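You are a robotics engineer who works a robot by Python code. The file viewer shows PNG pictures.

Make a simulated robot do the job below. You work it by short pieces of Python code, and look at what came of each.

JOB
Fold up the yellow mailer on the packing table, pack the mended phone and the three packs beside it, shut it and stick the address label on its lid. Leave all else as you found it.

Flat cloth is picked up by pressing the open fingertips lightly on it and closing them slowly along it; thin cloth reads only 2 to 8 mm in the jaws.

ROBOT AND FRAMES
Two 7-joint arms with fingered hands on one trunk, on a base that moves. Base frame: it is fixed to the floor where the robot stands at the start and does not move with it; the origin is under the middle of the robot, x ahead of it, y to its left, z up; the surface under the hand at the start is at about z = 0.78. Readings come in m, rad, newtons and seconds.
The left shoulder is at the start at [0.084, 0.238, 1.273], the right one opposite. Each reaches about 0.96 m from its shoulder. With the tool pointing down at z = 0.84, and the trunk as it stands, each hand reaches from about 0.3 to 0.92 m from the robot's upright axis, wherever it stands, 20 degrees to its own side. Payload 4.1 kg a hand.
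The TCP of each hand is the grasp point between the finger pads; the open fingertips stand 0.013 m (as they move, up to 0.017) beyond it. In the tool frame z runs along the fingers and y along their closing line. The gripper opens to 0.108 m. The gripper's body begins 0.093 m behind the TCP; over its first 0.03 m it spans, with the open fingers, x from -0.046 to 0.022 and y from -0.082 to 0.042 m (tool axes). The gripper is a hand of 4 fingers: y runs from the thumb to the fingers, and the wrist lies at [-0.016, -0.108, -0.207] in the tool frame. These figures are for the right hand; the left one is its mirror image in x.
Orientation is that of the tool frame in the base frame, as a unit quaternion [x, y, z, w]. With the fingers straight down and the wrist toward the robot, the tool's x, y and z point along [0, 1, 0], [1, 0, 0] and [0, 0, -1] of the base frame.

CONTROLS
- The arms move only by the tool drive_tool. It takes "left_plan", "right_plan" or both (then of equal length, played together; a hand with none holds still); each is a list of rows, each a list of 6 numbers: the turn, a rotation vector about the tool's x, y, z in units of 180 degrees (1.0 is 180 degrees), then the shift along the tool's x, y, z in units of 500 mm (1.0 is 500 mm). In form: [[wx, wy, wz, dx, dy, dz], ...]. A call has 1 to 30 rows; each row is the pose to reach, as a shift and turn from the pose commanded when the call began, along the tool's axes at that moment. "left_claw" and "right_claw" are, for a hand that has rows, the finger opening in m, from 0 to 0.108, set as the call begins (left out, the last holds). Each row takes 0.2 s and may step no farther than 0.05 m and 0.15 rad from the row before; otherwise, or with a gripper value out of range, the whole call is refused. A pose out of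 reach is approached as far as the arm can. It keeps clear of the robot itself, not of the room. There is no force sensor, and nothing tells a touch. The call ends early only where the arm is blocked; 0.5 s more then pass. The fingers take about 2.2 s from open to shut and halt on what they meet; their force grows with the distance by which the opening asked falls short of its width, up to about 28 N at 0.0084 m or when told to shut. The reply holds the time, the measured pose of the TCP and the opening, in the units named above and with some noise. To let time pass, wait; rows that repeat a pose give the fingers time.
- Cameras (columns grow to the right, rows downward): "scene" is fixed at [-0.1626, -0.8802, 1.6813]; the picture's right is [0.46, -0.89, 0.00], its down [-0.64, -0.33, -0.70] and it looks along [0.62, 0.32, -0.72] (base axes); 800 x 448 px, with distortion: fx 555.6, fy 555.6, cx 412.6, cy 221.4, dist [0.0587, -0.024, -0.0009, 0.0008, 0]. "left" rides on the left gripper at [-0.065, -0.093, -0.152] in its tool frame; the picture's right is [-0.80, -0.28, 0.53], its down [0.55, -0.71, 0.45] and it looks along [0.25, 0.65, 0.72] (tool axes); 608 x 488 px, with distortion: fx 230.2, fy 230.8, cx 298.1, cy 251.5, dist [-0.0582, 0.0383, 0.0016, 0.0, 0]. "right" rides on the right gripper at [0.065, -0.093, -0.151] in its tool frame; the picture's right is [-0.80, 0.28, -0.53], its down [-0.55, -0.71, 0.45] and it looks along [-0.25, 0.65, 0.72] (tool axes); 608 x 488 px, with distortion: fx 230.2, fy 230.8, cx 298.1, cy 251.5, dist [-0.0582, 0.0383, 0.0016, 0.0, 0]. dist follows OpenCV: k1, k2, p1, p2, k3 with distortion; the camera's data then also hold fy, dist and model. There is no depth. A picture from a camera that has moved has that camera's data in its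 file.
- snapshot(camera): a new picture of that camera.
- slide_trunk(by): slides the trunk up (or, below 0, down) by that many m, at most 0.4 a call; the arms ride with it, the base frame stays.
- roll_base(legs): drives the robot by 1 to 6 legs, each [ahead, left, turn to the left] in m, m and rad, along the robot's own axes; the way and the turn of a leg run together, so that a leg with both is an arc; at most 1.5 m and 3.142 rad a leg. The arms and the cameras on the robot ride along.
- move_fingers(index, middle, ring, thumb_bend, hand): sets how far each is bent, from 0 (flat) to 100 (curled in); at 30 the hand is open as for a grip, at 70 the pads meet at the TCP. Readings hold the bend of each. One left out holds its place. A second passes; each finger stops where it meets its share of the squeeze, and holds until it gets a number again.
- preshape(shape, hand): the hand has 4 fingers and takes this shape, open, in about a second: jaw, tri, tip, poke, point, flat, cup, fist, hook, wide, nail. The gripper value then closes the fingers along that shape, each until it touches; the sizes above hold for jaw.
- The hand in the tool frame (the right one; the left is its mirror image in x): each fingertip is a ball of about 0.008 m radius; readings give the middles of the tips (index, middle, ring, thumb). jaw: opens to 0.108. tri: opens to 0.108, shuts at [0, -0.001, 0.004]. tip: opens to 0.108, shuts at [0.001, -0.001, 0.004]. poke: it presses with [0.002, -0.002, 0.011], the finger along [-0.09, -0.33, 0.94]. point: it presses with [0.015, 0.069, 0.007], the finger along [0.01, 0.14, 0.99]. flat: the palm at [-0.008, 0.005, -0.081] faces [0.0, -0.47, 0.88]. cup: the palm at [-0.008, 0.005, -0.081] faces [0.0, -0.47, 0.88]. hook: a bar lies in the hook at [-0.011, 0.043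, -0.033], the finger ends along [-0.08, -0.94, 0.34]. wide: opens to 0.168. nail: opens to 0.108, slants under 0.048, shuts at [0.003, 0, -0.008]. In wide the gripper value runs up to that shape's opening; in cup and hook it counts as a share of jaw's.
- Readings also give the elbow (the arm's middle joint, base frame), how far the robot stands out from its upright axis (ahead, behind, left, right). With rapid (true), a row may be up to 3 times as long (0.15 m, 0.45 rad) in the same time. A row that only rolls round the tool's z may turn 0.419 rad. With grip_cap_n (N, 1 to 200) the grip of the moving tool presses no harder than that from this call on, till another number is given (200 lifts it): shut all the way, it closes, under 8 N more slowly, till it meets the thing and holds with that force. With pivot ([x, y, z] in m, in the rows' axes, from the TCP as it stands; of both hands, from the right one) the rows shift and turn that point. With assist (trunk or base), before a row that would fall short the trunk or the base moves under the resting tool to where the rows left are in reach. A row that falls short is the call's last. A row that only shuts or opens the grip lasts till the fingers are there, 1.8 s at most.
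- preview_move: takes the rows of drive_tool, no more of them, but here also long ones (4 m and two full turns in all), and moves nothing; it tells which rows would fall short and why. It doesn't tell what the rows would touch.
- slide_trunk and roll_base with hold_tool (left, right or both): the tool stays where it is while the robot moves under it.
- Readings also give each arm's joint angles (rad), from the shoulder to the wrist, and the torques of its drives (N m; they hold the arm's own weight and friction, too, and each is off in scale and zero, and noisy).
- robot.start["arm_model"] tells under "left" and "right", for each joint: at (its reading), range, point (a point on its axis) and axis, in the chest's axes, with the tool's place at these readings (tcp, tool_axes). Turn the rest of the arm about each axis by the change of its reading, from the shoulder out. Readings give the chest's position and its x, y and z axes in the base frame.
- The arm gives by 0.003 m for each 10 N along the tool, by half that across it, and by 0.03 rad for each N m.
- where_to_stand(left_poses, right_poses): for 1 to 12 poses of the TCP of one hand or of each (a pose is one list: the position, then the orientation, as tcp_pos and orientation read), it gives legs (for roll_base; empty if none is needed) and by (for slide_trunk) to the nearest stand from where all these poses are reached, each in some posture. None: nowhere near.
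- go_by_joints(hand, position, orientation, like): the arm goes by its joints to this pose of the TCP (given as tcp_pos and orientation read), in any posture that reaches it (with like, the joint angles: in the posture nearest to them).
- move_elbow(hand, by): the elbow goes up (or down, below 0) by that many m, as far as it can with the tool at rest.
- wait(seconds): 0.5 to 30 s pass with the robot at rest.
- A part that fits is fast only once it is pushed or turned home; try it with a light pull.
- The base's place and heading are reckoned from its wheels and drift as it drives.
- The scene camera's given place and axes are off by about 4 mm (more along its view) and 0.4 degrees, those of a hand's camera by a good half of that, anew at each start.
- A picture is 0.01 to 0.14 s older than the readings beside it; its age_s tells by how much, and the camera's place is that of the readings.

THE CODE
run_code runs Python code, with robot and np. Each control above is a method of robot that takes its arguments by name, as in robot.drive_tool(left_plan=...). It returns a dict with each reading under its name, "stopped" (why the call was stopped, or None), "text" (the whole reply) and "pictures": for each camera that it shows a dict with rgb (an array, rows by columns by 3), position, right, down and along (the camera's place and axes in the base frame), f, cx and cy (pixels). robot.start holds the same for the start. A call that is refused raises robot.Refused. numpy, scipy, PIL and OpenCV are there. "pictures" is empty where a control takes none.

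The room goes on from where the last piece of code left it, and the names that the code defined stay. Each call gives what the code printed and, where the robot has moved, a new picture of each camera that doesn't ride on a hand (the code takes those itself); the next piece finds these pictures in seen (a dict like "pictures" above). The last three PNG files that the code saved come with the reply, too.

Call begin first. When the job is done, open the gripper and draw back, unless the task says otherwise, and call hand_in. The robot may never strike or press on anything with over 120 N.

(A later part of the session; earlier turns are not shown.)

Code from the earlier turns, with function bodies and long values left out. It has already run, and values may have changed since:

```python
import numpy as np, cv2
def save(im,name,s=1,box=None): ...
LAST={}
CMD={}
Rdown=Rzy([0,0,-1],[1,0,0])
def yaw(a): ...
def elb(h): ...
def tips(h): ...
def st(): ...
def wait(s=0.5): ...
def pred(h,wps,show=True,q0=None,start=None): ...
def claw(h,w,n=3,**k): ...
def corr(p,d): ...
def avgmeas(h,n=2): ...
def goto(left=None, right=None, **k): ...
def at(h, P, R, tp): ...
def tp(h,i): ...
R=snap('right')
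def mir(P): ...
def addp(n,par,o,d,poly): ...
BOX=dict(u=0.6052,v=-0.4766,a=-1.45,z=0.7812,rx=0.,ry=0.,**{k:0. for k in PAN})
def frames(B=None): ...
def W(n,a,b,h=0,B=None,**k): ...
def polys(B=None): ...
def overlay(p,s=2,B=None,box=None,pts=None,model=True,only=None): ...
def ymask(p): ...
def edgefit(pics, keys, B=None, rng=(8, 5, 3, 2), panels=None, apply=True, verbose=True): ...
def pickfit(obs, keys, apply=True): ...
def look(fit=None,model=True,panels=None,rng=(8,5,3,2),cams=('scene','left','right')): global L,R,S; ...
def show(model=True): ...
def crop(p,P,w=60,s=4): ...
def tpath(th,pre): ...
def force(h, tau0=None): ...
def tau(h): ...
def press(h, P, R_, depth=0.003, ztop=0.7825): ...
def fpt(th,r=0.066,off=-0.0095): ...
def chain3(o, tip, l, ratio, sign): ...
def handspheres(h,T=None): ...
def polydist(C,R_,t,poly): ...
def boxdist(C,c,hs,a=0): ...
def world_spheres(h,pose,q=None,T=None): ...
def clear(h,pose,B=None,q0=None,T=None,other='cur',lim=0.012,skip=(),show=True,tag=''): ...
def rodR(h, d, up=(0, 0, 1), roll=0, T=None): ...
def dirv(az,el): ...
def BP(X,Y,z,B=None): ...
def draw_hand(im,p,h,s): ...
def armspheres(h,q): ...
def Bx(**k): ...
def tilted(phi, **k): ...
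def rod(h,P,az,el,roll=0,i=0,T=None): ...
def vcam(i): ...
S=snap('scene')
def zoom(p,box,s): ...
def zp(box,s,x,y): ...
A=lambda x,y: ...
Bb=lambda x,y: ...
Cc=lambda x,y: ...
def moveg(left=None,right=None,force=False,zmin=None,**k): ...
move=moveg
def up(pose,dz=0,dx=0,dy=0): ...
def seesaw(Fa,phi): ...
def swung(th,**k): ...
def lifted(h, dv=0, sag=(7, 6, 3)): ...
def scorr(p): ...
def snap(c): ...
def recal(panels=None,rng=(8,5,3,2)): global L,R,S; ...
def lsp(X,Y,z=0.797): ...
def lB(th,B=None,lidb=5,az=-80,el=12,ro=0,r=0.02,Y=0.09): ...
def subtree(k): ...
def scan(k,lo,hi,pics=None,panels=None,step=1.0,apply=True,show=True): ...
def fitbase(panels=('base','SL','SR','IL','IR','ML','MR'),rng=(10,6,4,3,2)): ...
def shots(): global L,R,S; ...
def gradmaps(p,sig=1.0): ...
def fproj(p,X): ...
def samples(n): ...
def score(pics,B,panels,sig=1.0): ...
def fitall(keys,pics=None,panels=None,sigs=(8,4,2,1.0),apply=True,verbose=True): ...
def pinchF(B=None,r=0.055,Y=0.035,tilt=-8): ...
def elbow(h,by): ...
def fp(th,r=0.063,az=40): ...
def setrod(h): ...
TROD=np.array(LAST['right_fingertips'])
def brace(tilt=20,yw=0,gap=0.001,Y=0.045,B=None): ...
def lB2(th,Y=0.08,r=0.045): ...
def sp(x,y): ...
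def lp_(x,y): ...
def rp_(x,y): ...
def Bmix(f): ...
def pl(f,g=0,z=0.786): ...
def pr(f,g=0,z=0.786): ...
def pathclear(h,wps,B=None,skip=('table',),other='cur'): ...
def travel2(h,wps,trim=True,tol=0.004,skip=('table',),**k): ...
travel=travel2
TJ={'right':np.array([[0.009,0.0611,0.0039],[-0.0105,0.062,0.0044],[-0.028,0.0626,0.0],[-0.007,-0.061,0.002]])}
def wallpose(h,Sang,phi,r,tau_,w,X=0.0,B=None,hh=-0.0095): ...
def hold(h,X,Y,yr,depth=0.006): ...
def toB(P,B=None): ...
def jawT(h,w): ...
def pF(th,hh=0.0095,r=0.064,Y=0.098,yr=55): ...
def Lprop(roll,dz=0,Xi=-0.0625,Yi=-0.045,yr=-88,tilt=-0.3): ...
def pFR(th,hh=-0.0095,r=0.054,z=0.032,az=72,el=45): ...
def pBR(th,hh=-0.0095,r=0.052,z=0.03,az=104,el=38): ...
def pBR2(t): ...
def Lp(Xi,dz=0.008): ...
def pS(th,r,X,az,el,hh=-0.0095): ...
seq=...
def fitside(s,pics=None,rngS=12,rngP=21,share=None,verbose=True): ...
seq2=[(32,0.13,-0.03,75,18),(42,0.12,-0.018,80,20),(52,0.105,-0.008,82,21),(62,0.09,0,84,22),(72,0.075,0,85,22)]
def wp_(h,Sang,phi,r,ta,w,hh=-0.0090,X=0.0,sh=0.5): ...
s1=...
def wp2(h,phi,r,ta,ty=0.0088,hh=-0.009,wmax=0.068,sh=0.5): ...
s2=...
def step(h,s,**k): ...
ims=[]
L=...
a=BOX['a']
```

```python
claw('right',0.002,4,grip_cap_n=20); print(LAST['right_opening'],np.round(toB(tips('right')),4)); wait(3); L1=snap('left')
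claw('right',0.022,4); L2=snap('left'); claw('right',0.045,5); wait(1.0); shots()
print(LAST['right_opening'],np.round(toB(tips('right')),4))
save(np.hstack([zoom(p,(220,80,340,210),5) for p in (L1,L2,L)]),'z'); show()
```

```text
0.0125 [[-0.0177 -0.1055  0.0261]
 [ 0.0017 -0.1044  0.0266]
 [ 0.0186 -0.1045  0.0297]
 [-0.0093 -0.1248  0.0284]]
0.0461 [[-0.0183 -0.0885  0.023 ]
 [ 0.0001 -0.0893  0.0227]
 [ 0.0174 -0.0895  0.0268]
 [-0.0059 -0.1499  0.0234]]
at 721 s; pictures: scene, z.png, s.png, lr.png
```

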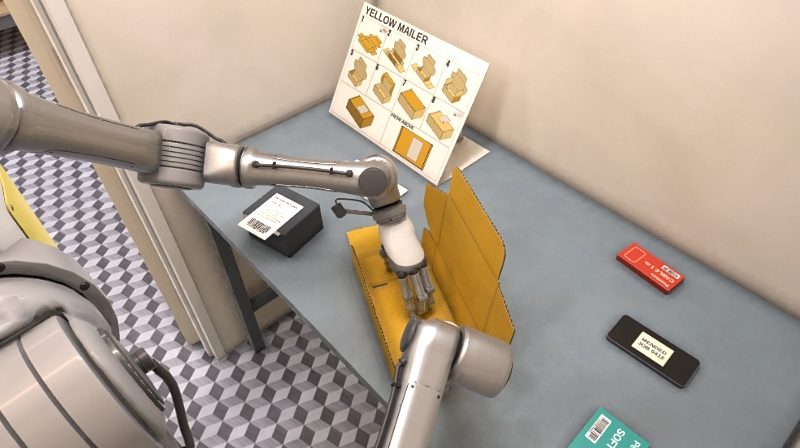

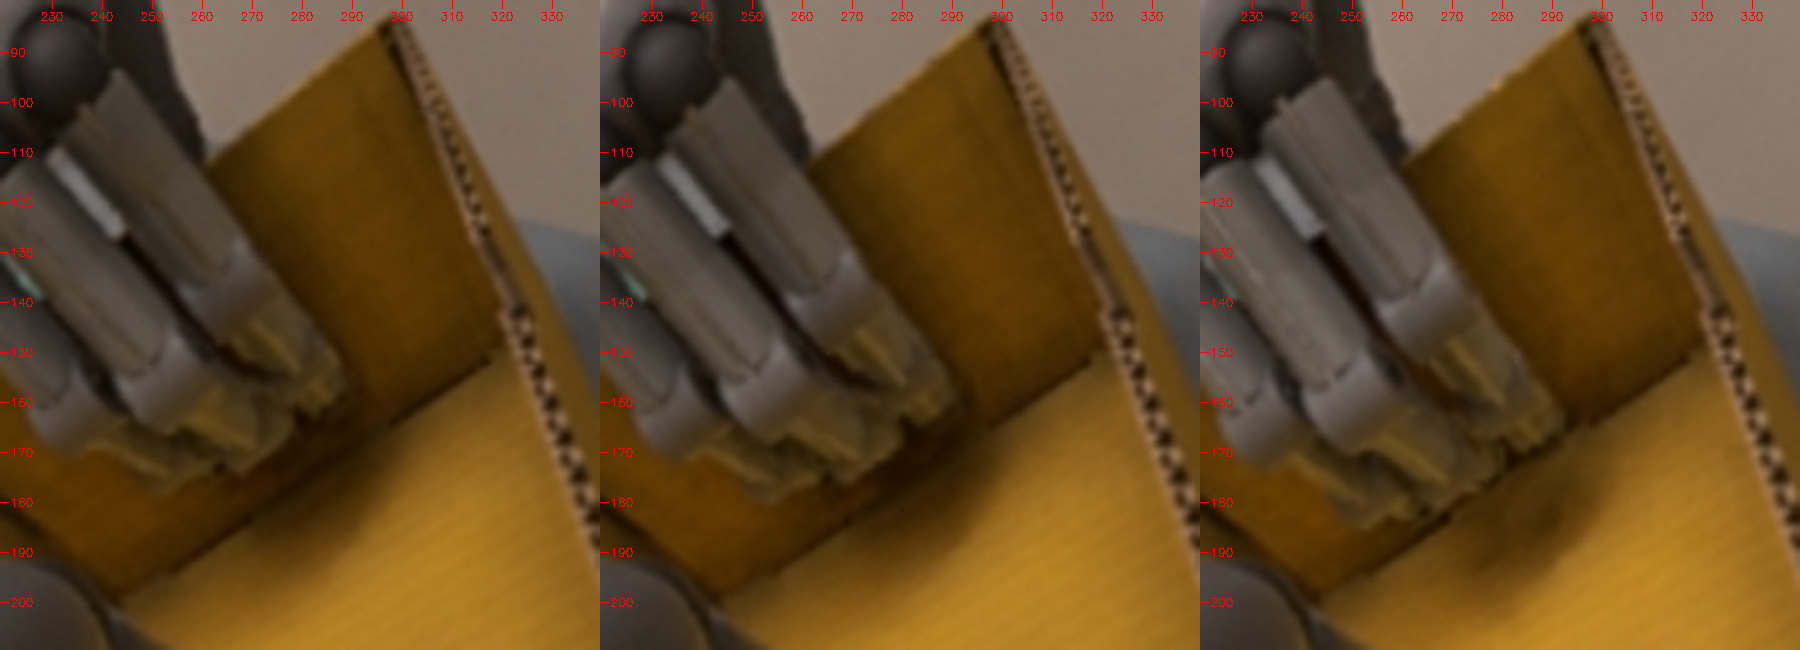

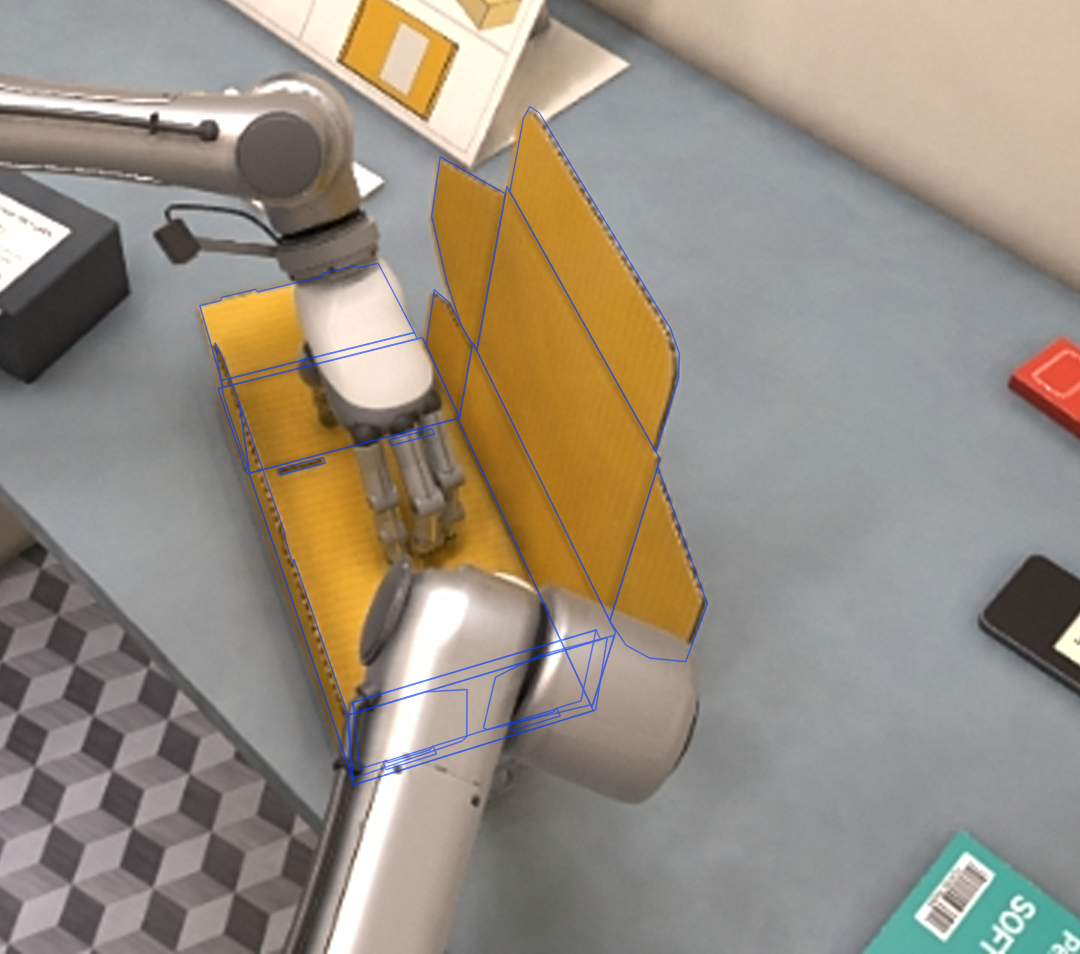

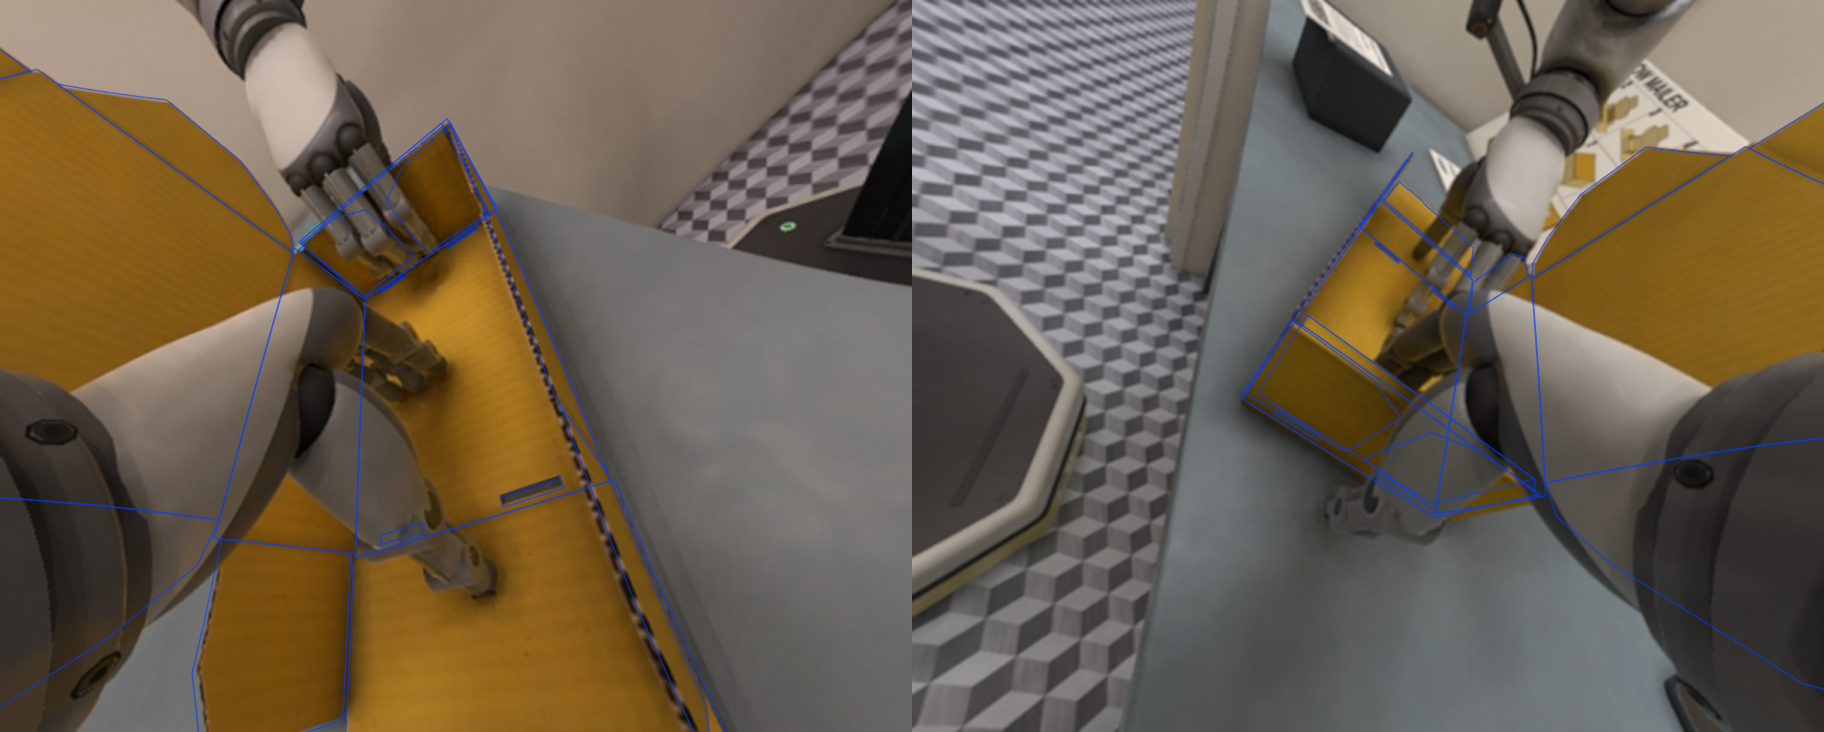

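```python
BOX.update(SR=90,MR=90,IR=90,FR=90,BR=90)
TRl=np.array(TROD)*[-1,1,1]
for v_,a_ in ((-0.56,25),(-0.59,25)):
    B2=Bx(u=0.555,v=v_,a=a_); print('== v',v_,'corner',W('IL',0.0755,0.069,B=B2),W('IL',0.0755,-0.069,B=B2))
    pw=(BP(0.008,-0.1148,0.81,B2),yaw(a_+90)*Rdown); pred('right',pw)
    for yr in (80,60):
        PR=(BP(-0.003,-0.012,0.7945,B2),yaw(a_+yr)*Rdown); qR,_=clear('right',PR,B2,T=TJ['right'],other=None,lim=0.02,skip=('table','base'),tag='hold%d'%yr)
    PR=(BP(-0.003,-0.012,0.7945,B2),yaw(a_+70)*Rdown); qR,_=clear('right',PR,B2,T=TJ['right'],other=None,show=False); oth=(PR,qR,TJ['right'])
    for th in (0,60,124):
        B={**B2,'FL':th}; clear('left',rod('left',W('FL',0.054,0.032,-0.0095,B=B),a_-72,45,T=TRl),B,T=TRl,other=oth,lim=0.03,tag='FL%d'%th)
    for th in (0,60,124):
        B={**B2,'FL':90,'BL':th}; clear('left',rod('left',W('BL',0.052,-0.03,-0.0095 if th else -0.024,B=B),a_-(104 if th<100 else 90),37,T=TRl),B,T=TRl,other=oth,lim=0.03,tag='BL%d'%th)
    for s in (seq[0],seq[3],seq2[3]):
        B={**B2,'FL':90,'BL':90,'SL':s[0]}; clear('left',rod('left',W('SL',s[1],-s[2],-0.0095 if s[0] else -0.025,B=B),a_-s[3],s[4],T=TRl),B,T=TRl,other=oth,lim=0.03,tag='SL%d'%s[0])
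    Bs=dict(BOX); BOX.update(B2); BOX.update(FL=90,BL=90)
    for s in (s1[0],s1[-1]):
        ps,B,T=wp_('left',*s); clear('left',ps,B,T=T,other=None,lim=0.03,tag=str(s[:2]))
    ps,B,T,w=wp2('left',180,0.055,0); clear('left',ps,B,T=T,other=None,lim=0.02,tag='180')
    BOX.update(Bs)
```

```text
== v -0.56 corner [ 0.3746 -0.3363  0.7812] [ 0.4996 -0.278   0.7812]
right pred q [ 0.65  0.49 -0.52  1.08  1.37 -1.58 -1.7 ] ikerr 0.0000 marg 0.43 elbV -0.81 elbZmin 1.01
hold80 right ik 0.000 marg 0.60 elb [ 0.28 -0.79  1.06] | 
hold60 right ik 0.000 marg 0.71 elb [ 0.24 -0.79  1.03] | B-ringM 13
FL0 left ik 0.000 marg 0.46 elb [-0.01 -0.07  0.99] | FL-indexD 1, SL-indexD 24, table-indexD 26
FL60 left ik 0.000 marg 0.52 elb [ 0.05 -0.07  0.98] | FL-indexD 0, SL-indexD 24, table-indexD 26
FL124 left ik 0.000 marg 0.62 elb [ 0.09 -0.11  0.97] | FL-indexD 0, base-indexD 24, table-indexD 26
BL0 left ik 0.000 marg 0.96 elb [0.25 0.01 1.05] | disp-wrist 11, BL-indexD 15, table-thumbM 16, label-wrist 19, SL-indexD 28
BL60 left ik 0.000 marg 0.84 elb [0.22 0.01 1.03] | BL-indexD 1, IL-thumbM 20, table-thumbM 23, SL-indexD 25
BL124 left ik 0.000 marg 0.78 elb [ 0.18 -0.04  1.  ] | BL-indexD 0, DL-ringP 17, SL-thumbM 21, table-thumbM 23, FL-indexM 25, base-indexD 26, ML-thumbM 26, IL-thumbM 28, other:indexM-indexD 38
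SL0 left ik 0.000 marg 0.94 elb [0.07 0.04 1.03] | IL-indexM 7, table-indexD 18
SL22 left ik 0.000 marg 0.61 elb [-0.01  0.03  1.04] | IL-indexM -3
SL62 left ik 0.000 marg 0.60 elb [0.08 0.   1.01] | IL-indexD 1, ML-indexD 2, SL-indexD 6
(50, 14) left ik 0.000 marg 0.45 elb [0.07 0.04 1.03] | IL-ringM 12
(90, 45) left ik 0.000 marg 0.55 elb [ 0.14 -0.06  0.99] | IL-middleD 0, SL-thumbD 27, ML-thumbD 27
180 left ik 0.000 marg 0.66 elb [ 0.24 -0.1   1.  ] | IL-indexD -0, SL-thumbD 1, FL-thumbD 3, BL-ringD 4, ML-middleP 11, base-middleD 15, table-middleD 17
== v -0.59 corner [ 0.3746 -0.3663  0.7812] [ 0.4996 -0.308   0.7812]
right pred q [ 0.65  0.52 -0.51  1.04  1.39 -1.59 -1.76] ikerr 0.0000 marg 0.41 elbV -0.82 elbZmin 1.01
hold80 right ik 0.000 marg 0.58 elb [ 0.28 -0.8   1.06] | 
hold60 right ik 0.000 marg 0.71 elb [ 0.23 -0.8   1.04] | B-ringM 13
FL0 left ik 0.000 marg 0.50 elb [-0.   -0.09  0.99] | FL-indexD 1, SL-indexD 24, table-indexD 26
FL60 left ik 0.000 marg 0.55 elb [ 0.05 -0.09  0.98] | FL-indexD 0, SL-indexD 24, table-indexD 26
FL124 left ik 0.000 marg 0.56 elb [ 0.09 -0.13  0.97] | FL-indexD 0, base-indexD 24, table-indexD 26
BL0 left ik 0.000 marg 0.92 elb [ 0.26 -0.01  1.05] | BL-indexD 15, table-thumbM 16, disp-wrist 25, SL-indexD 28, label-j6 29
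BL60 left ik 0.000 marg 0.85 elb [ 0.22 -0.01  1.03] | BL-indexD 1, IL-thumbM 20, table-thumbM 23, SL-indexD 25
BL124 left ik 0.000 marg 0.76 elb [ 0.19 -0.06  1.  ] | BL-indexD 0, DL-ringP 17, SL-thumbM 21, table-thumbM 23, FL-indexM 25, base-indexD 26, ML-thumbM 26, IL-thumbM 28, other:indexM-indexD 38
SL0 left ik 0.000 marg 0.94 elb [0.07 0.02 1.02] | IL-indexM 7, table-indexD 17
SL22 left ik 0.000 marg 0.62 elb [-0.02 -0.    1.02] | IL-indexM -3
SL62 left ik 0.000 marg 0.61 elb [ 0.08 -0.02  1.  ] | IL-indexD 1, ML-indexD 2, SL-indexD 6
(50, 14) left ik 0.000 marg 0.46 elb [0.08 0.01 1.01] | IL-ringM 12
(90, 45) left ik 0.000 marg 0.59 elb [ 0.15 -0.08  0.98] | IL-middleD 0, SL-thumbD 27, ML-thumbD 27
180 left ik 0.000 marg 0.60 elb [ 0.24 -0.13  1.  ] | IL-indexD -0, SL-thumbD 1, FL-thumbD 3, BL-ringD 4, ML-middleP 11, base-middleD 15, table-middleD 17
at 721 s; pictures: none, as the robot has not moved
```

```python
move(left=up(CMD['left'],0.02),quiet=True)
travel('left',[(BP(-0.005,0.10,0.90),yaw(a-75)*Rdown),(np.array([0.50,-0.25,0.93]),yaw(-55)*Rdown)],trim=False)
shots(); fitall(['u','v','a'],panels=['base','SL','IL','F','FL','BL','SR'],sigs=(2,1.0)); a=BOX['a']
def pinW(B,z=0.822,X=-0.005): return (BP(X,-0.1150,z,B),yaw(B['a']+90)*Rdown)
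goto(right=pinW(BOX),ds=0.01)
claw('right',0.02,2); claw('right',0.0,4,grip_cap_n=14); print(LAST['right_opening'],np.round(toB(tips('right')),4))
B0=dict(BOX); B1=Bx(u=0.553,v=-0.60,a=25)
def Bm(f): return {**B0,**{k:B0[k]*(1-f)+B1[k]*f for k in 'uva'}}
for f in (0.25,0.5,0.75,1.0):
    ps=up(pinW(Bm(f)),0.001)
    if pred('right',ps,show=False)['out']<-0.91: elbow('right',-0.05)
    move(right=ps,ds=0.01,dr=0.035,quiet=True); print(np.round(elb('right'),2),LAST['right_opening'])
BOX.update(B1); shots(); fitall(['u','v','a'],sigs=(8,4,2,1.0)); fitall(['F','B'],sigs=(2,1.0)); a=BOX['a']; st(); show()
```

```text
{'u': 0.5566, 'v': -0.4834, 'a': -26.1} score 1.48
right err mm [-1.2 -1.3  0. ] rot [-0.006  0.002 -0.006] open 0.0461
0.003 [[-0.0136 -0.1066  0.0358]
 [ 0.0057 -0.1056  0.0369]
 [ 0.0229 -0.1071  0.0398]
 [-0.0062 -0.1266  0.0379]]
[ 0.18 -0.82  1.02] 0.0035
[ 0.23 -0.83  1.05] 0.0035
[ 0.27 -0.84  1.07] 0.0034
[ 0.32 -0.82  1.1 ] 0.0035
{'u': 0.5633, 'v': -0.6, 'a': 18.9} score 1.45
{'F': 89.1, 'B': 84.6} score 1.46
left [ 0.4979 -0.2463  0.9289] z [-0. -0. -1.] y [ 0.58 -0.82  0.  ] open 0.1044 q [ 0.21  0.74 -0.61  2.23  0.74 -1.2   0.02] elb [0.19 0.07 1.07]
right [ 0.5976 -0.7081  0.8216] z [-0.  0. -1.] y [-0.42  0.91  0.  ] open 0.0035 q [ 0.59  0.57 -0.46  1.18  1.39 -1.63 -1.7 ] elb [ 0.32 -0.82  1.1 ]
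base [ 0.011 -0.41  -0.637] chestz 1.3517 t 743.5
at 744 s; pictures: scene, s.png, lr.png
```

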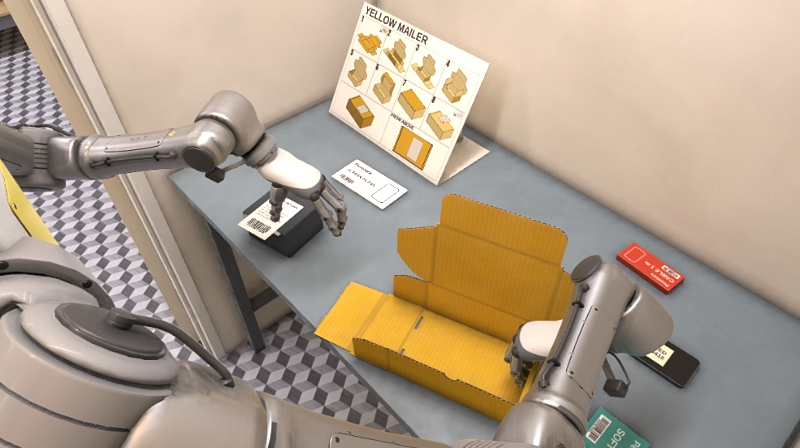

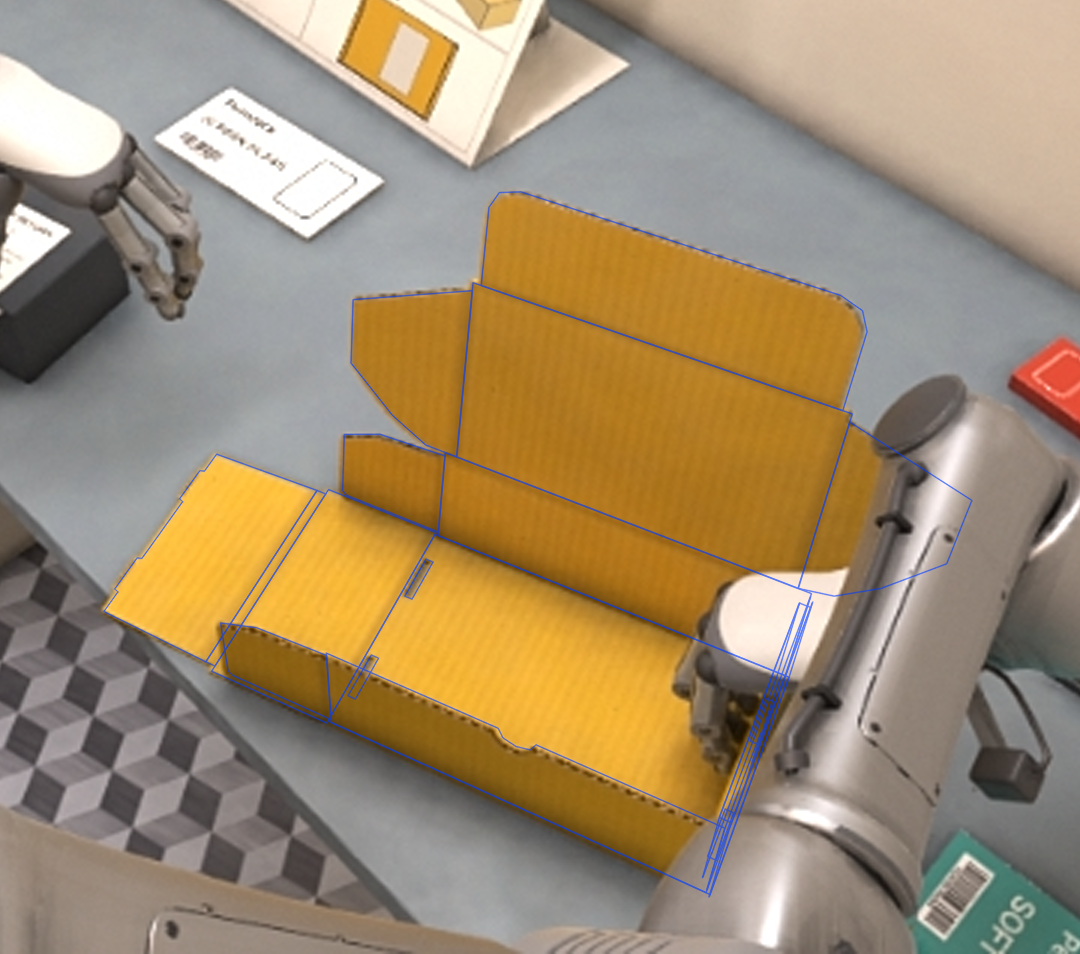

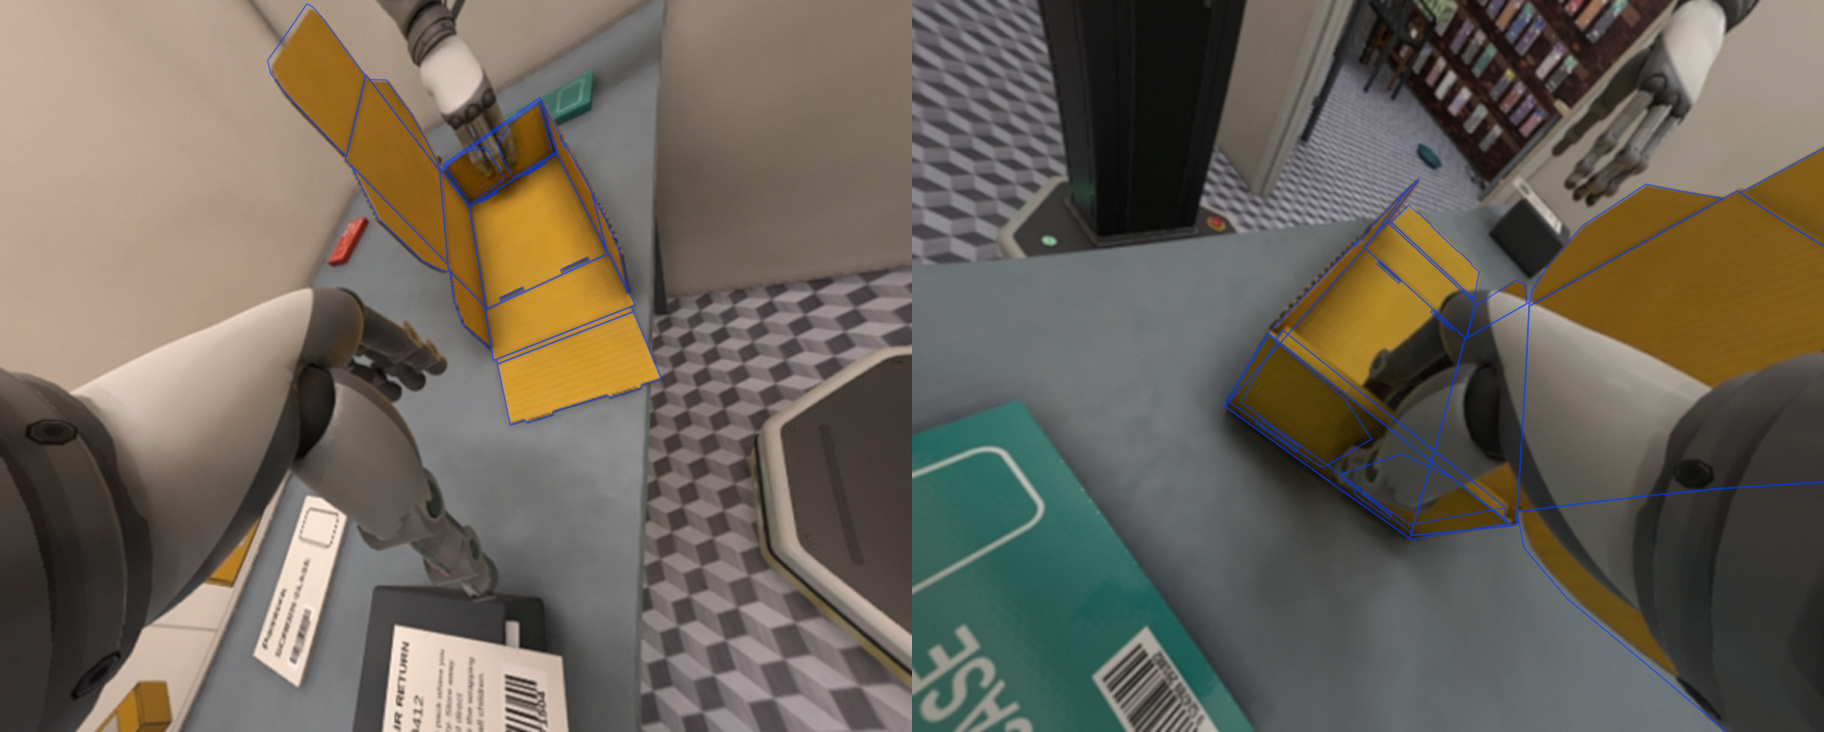

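```python
c=CMD['right']; move(right=(c[0]+[-0.013,0,0],yaw(3)*c[1]),ds=0.005,dr=0.02,quiet=True)
claw('right',0.035,4)
move(right=up(CMD['right'],0.075),ds=0.02,quiet=True)
claw('right',0.108,4,grip_cap_n=200)
BOX['u']-=0.018; BOX['a']+=3; shots(); fitall(['u','v','a'],sigs=(4,2,1.0)); a=BOX['a']; print(W('IL',0.0755,0.069))
travel('right',[(BP(-0.003,-0.012,0.89),yaw(a+80)*Rdown),(BP(-0.003,-0.012,0.82),yaw(a+80)*Rdown)],trim=False)
hold('right',-0.003,-0.012,80,0.0065)
setrod('left'); wait(0.5); print(LAST['left_fingertips'])
shots(); fitall(['u','v','a','B','DL'],sigs=(2,1.0)); a=BOX['a']; st(); show()
```

```text
{'u': 0.5488, 'v': -0.6016, 'a': 20.4} score 1.50
[ 0.3869 -0.3642  0.7812]
hold force [-1.6  0.3  8.7] tips z [0.7891 0.7892 0.7927 0.7877]
[[-0.0119, 0.0936, -0.0148], [0.0108, -0.0076, -0.061], [0.0277, -0.0117, -0.0677], [-0.0122, 0.0391, -0.0361]]
{'u': 0.5482, 'v': -0.6001, 'a': 20.4, 'B': 84.4, 'DL': 11.4} score 1.42
left [ 0.4994 -0.2462  0.9305] z [ 0. -0. -1.] y [ 0.58 -0.82  0.  ] open 0.044 q [ 0.22  0.74 -0.61  2.23  0.74 -1.2   0.02] elb [0.2  0.07 1.07]
right [ 0.5511 -0.6154  0.792 ] z [ 0.    0.03 -1.  ] y [-0.19  0.98  0.03] open 0.1025 q [ 0.4   0.49 -0.46  1.47  1.27 -1.44 -1.34] elb [ 0.26 -0.81  1.05]
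base [ 0.011 -0.41  -0.637] chestz 1.3509 t 765.1
at 765 s; pictures: scene, s.png, lr.png
```

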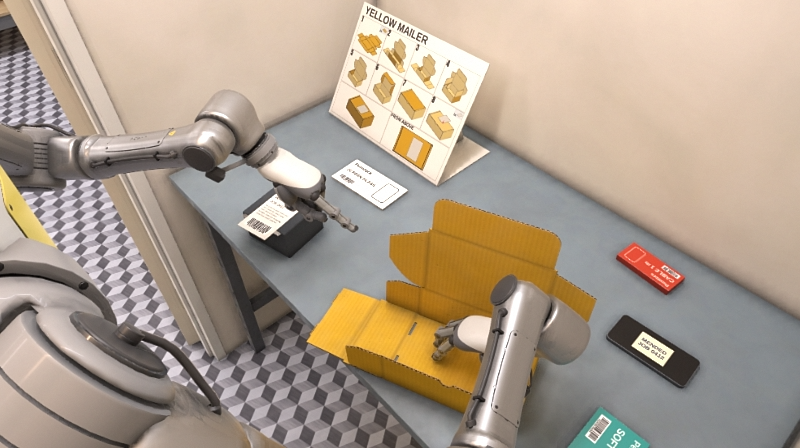

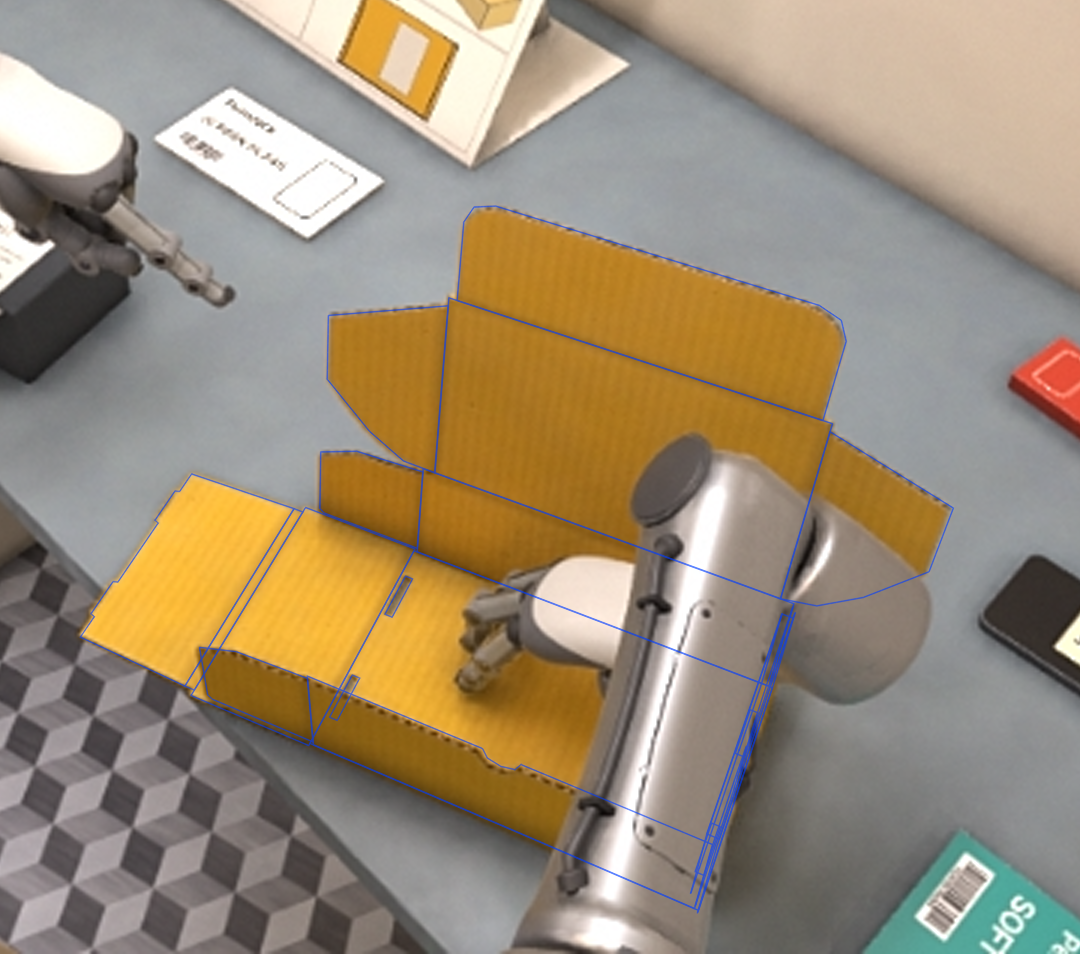

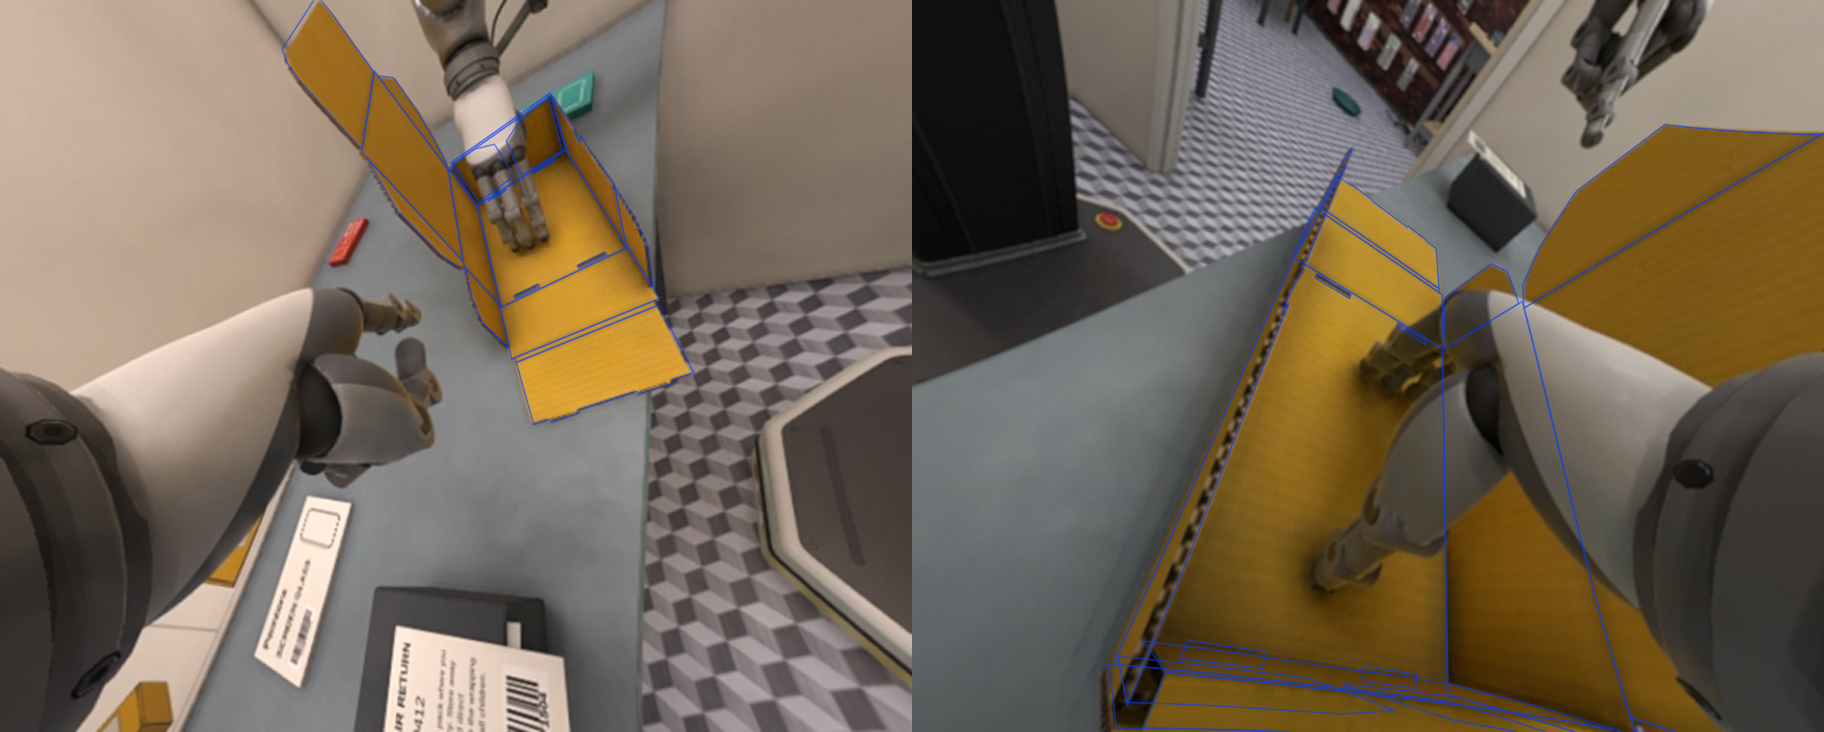

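```python
move(right=up(CMD['right'],-0.002),quiet=True,zmin=0.776)
TLr=np.array(LAST['left_fingertips'])
def pFL(th,hh=-0.0095,r=0.054,z=0.028,az=72,el=45): return rod('left',W('FL',r,z,hh,FL=th),a-az,el,T=TLr)
wp=[rod('left',BP(-0.06,0.24,0.91),a-72,45,T=TLr),up(pFL(0,-0.028),0.05),pFL(0,-0.026),pFL(0,-0.014)]
print(pathclear('left',wp)); travel('left',wp,tol=0.002); print(toB(tips('left')[0]),LAST['left_fingertips'][0])
move(left=[pFL(t) for t in range(0,51,10)],ds=0.007,hold=1); print(LAST['left_fingertips'][0])
BOX['FL']=45; shots(); fitall(['u','v','a'],panels=['base','SL','IL','B','lid','T','DL','BL'],sigs=(2,1.0)); scan('F',80,105,panels=['F']); scan('FL',10,90); show()
```

```text
(np.float64(0.005000000000000007), 'FL', 'indexD', array([ 0.357, -0.394,  0.783]))
[-0.0884  0.1711  0.0291] [-0.0109, 0.0946, -0.0161]
left err mm [-3.3  0.4 -0.6] rot [ 0.001  0.001 -0.   ] open 0.0491
[-0.0077, 0.1019, -0.0239]
{'u': 0.5486, 'v': -0.6008, 'a': 20.1} score 1.25
F 88.5 score 1.59 median 0.43
FL 59.0 score 1.64 median 0.76
at 778 s; pictures: scene, s.png, lr.png
```

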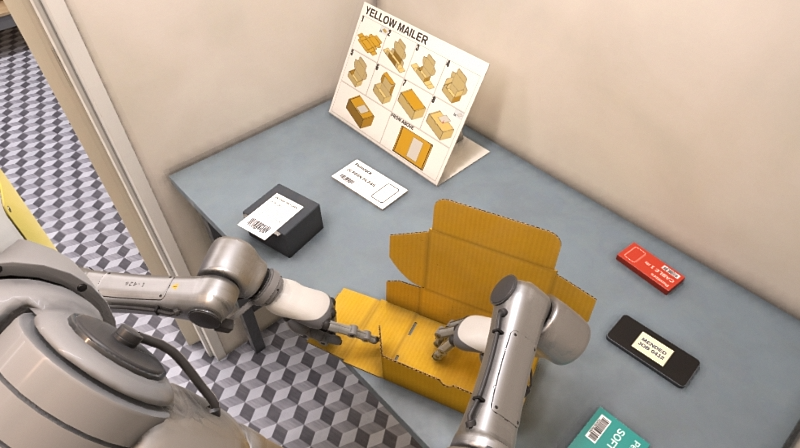

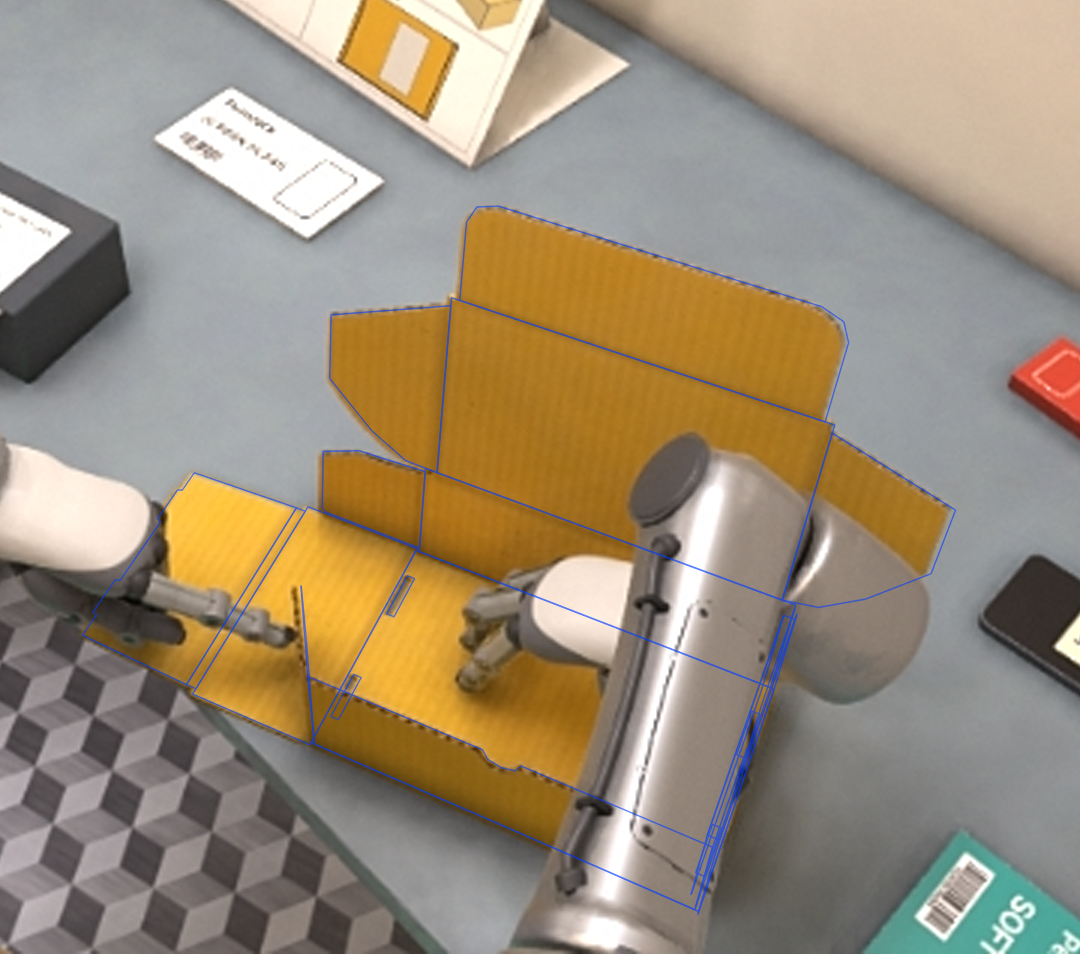

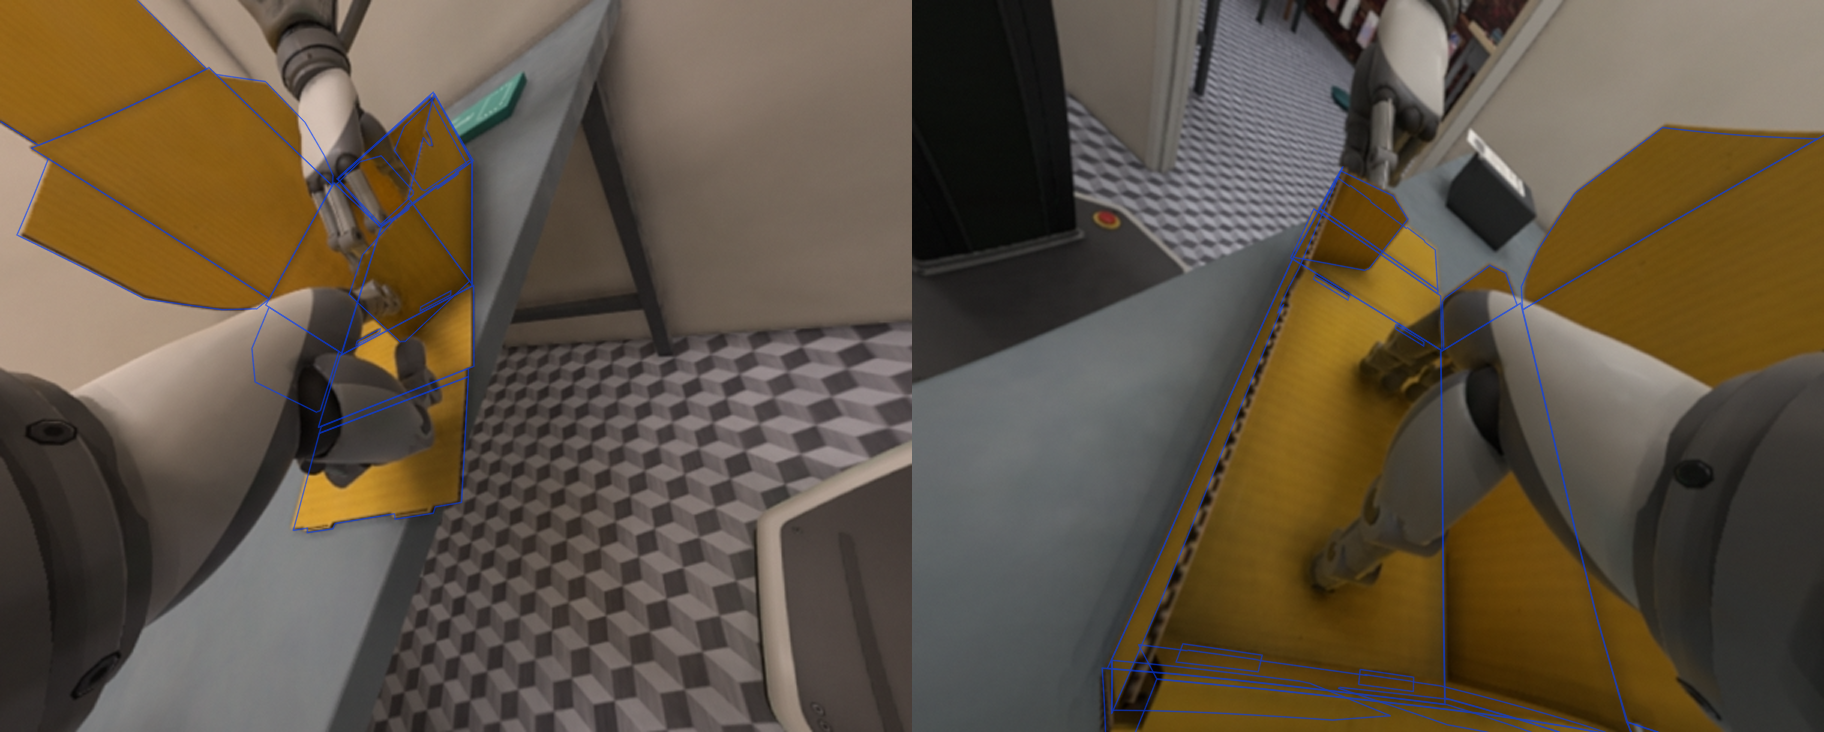

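```python
TLr=np.array(LAST['left_fingertips'])
move(left=[pFL(t,r=0.052,z=0.034) for t in range(60,101,10)],ds=0.008,hold=1); print(LAST['left_fingertips'][0],toB(tips('left')[0]))
BOX['FL']=100; shots(); f1=scan('FL',80,130)
tg=100+(121-f1)
move(left=[pFL(t,r=0.052,z=0.034) for t in (100+(tg-100)/2,tg)],ds=0.008,hold=2)
shots(); scan('FL',95,150); save(overlay(S,3,box=(280,130,640,448)),'z')
move(left=[pFL(t,r=0.052,z=0.034) for t in (105,90,75,60)],ds=0.012,hold=4)
shots(); scan('FL',50,120); show()
```

```text
left err mm [-2.5 -0.8 -0.6] rot [-0.001 -0.005  0.003] open 0.0591
[0.0043, 0.1103, -0.0487] [-0.0107  0.112   0.0597]
FL 101.25 score 1.54 median 0.95
left err mm [-3.2  2.3 -0.8] rot [-0.001 -0.005  0.003] open 0.0478
FL 108.25 score 1.34 median 0.71
left err mm [-3.5  0.3 -0.2] rot [ 0.001 -0.004  0.001] open 0.0379
FL 74.5 score 1.33 median 0.72
at 785 s; pictures: scene, z.png, s.png, lr.png
```

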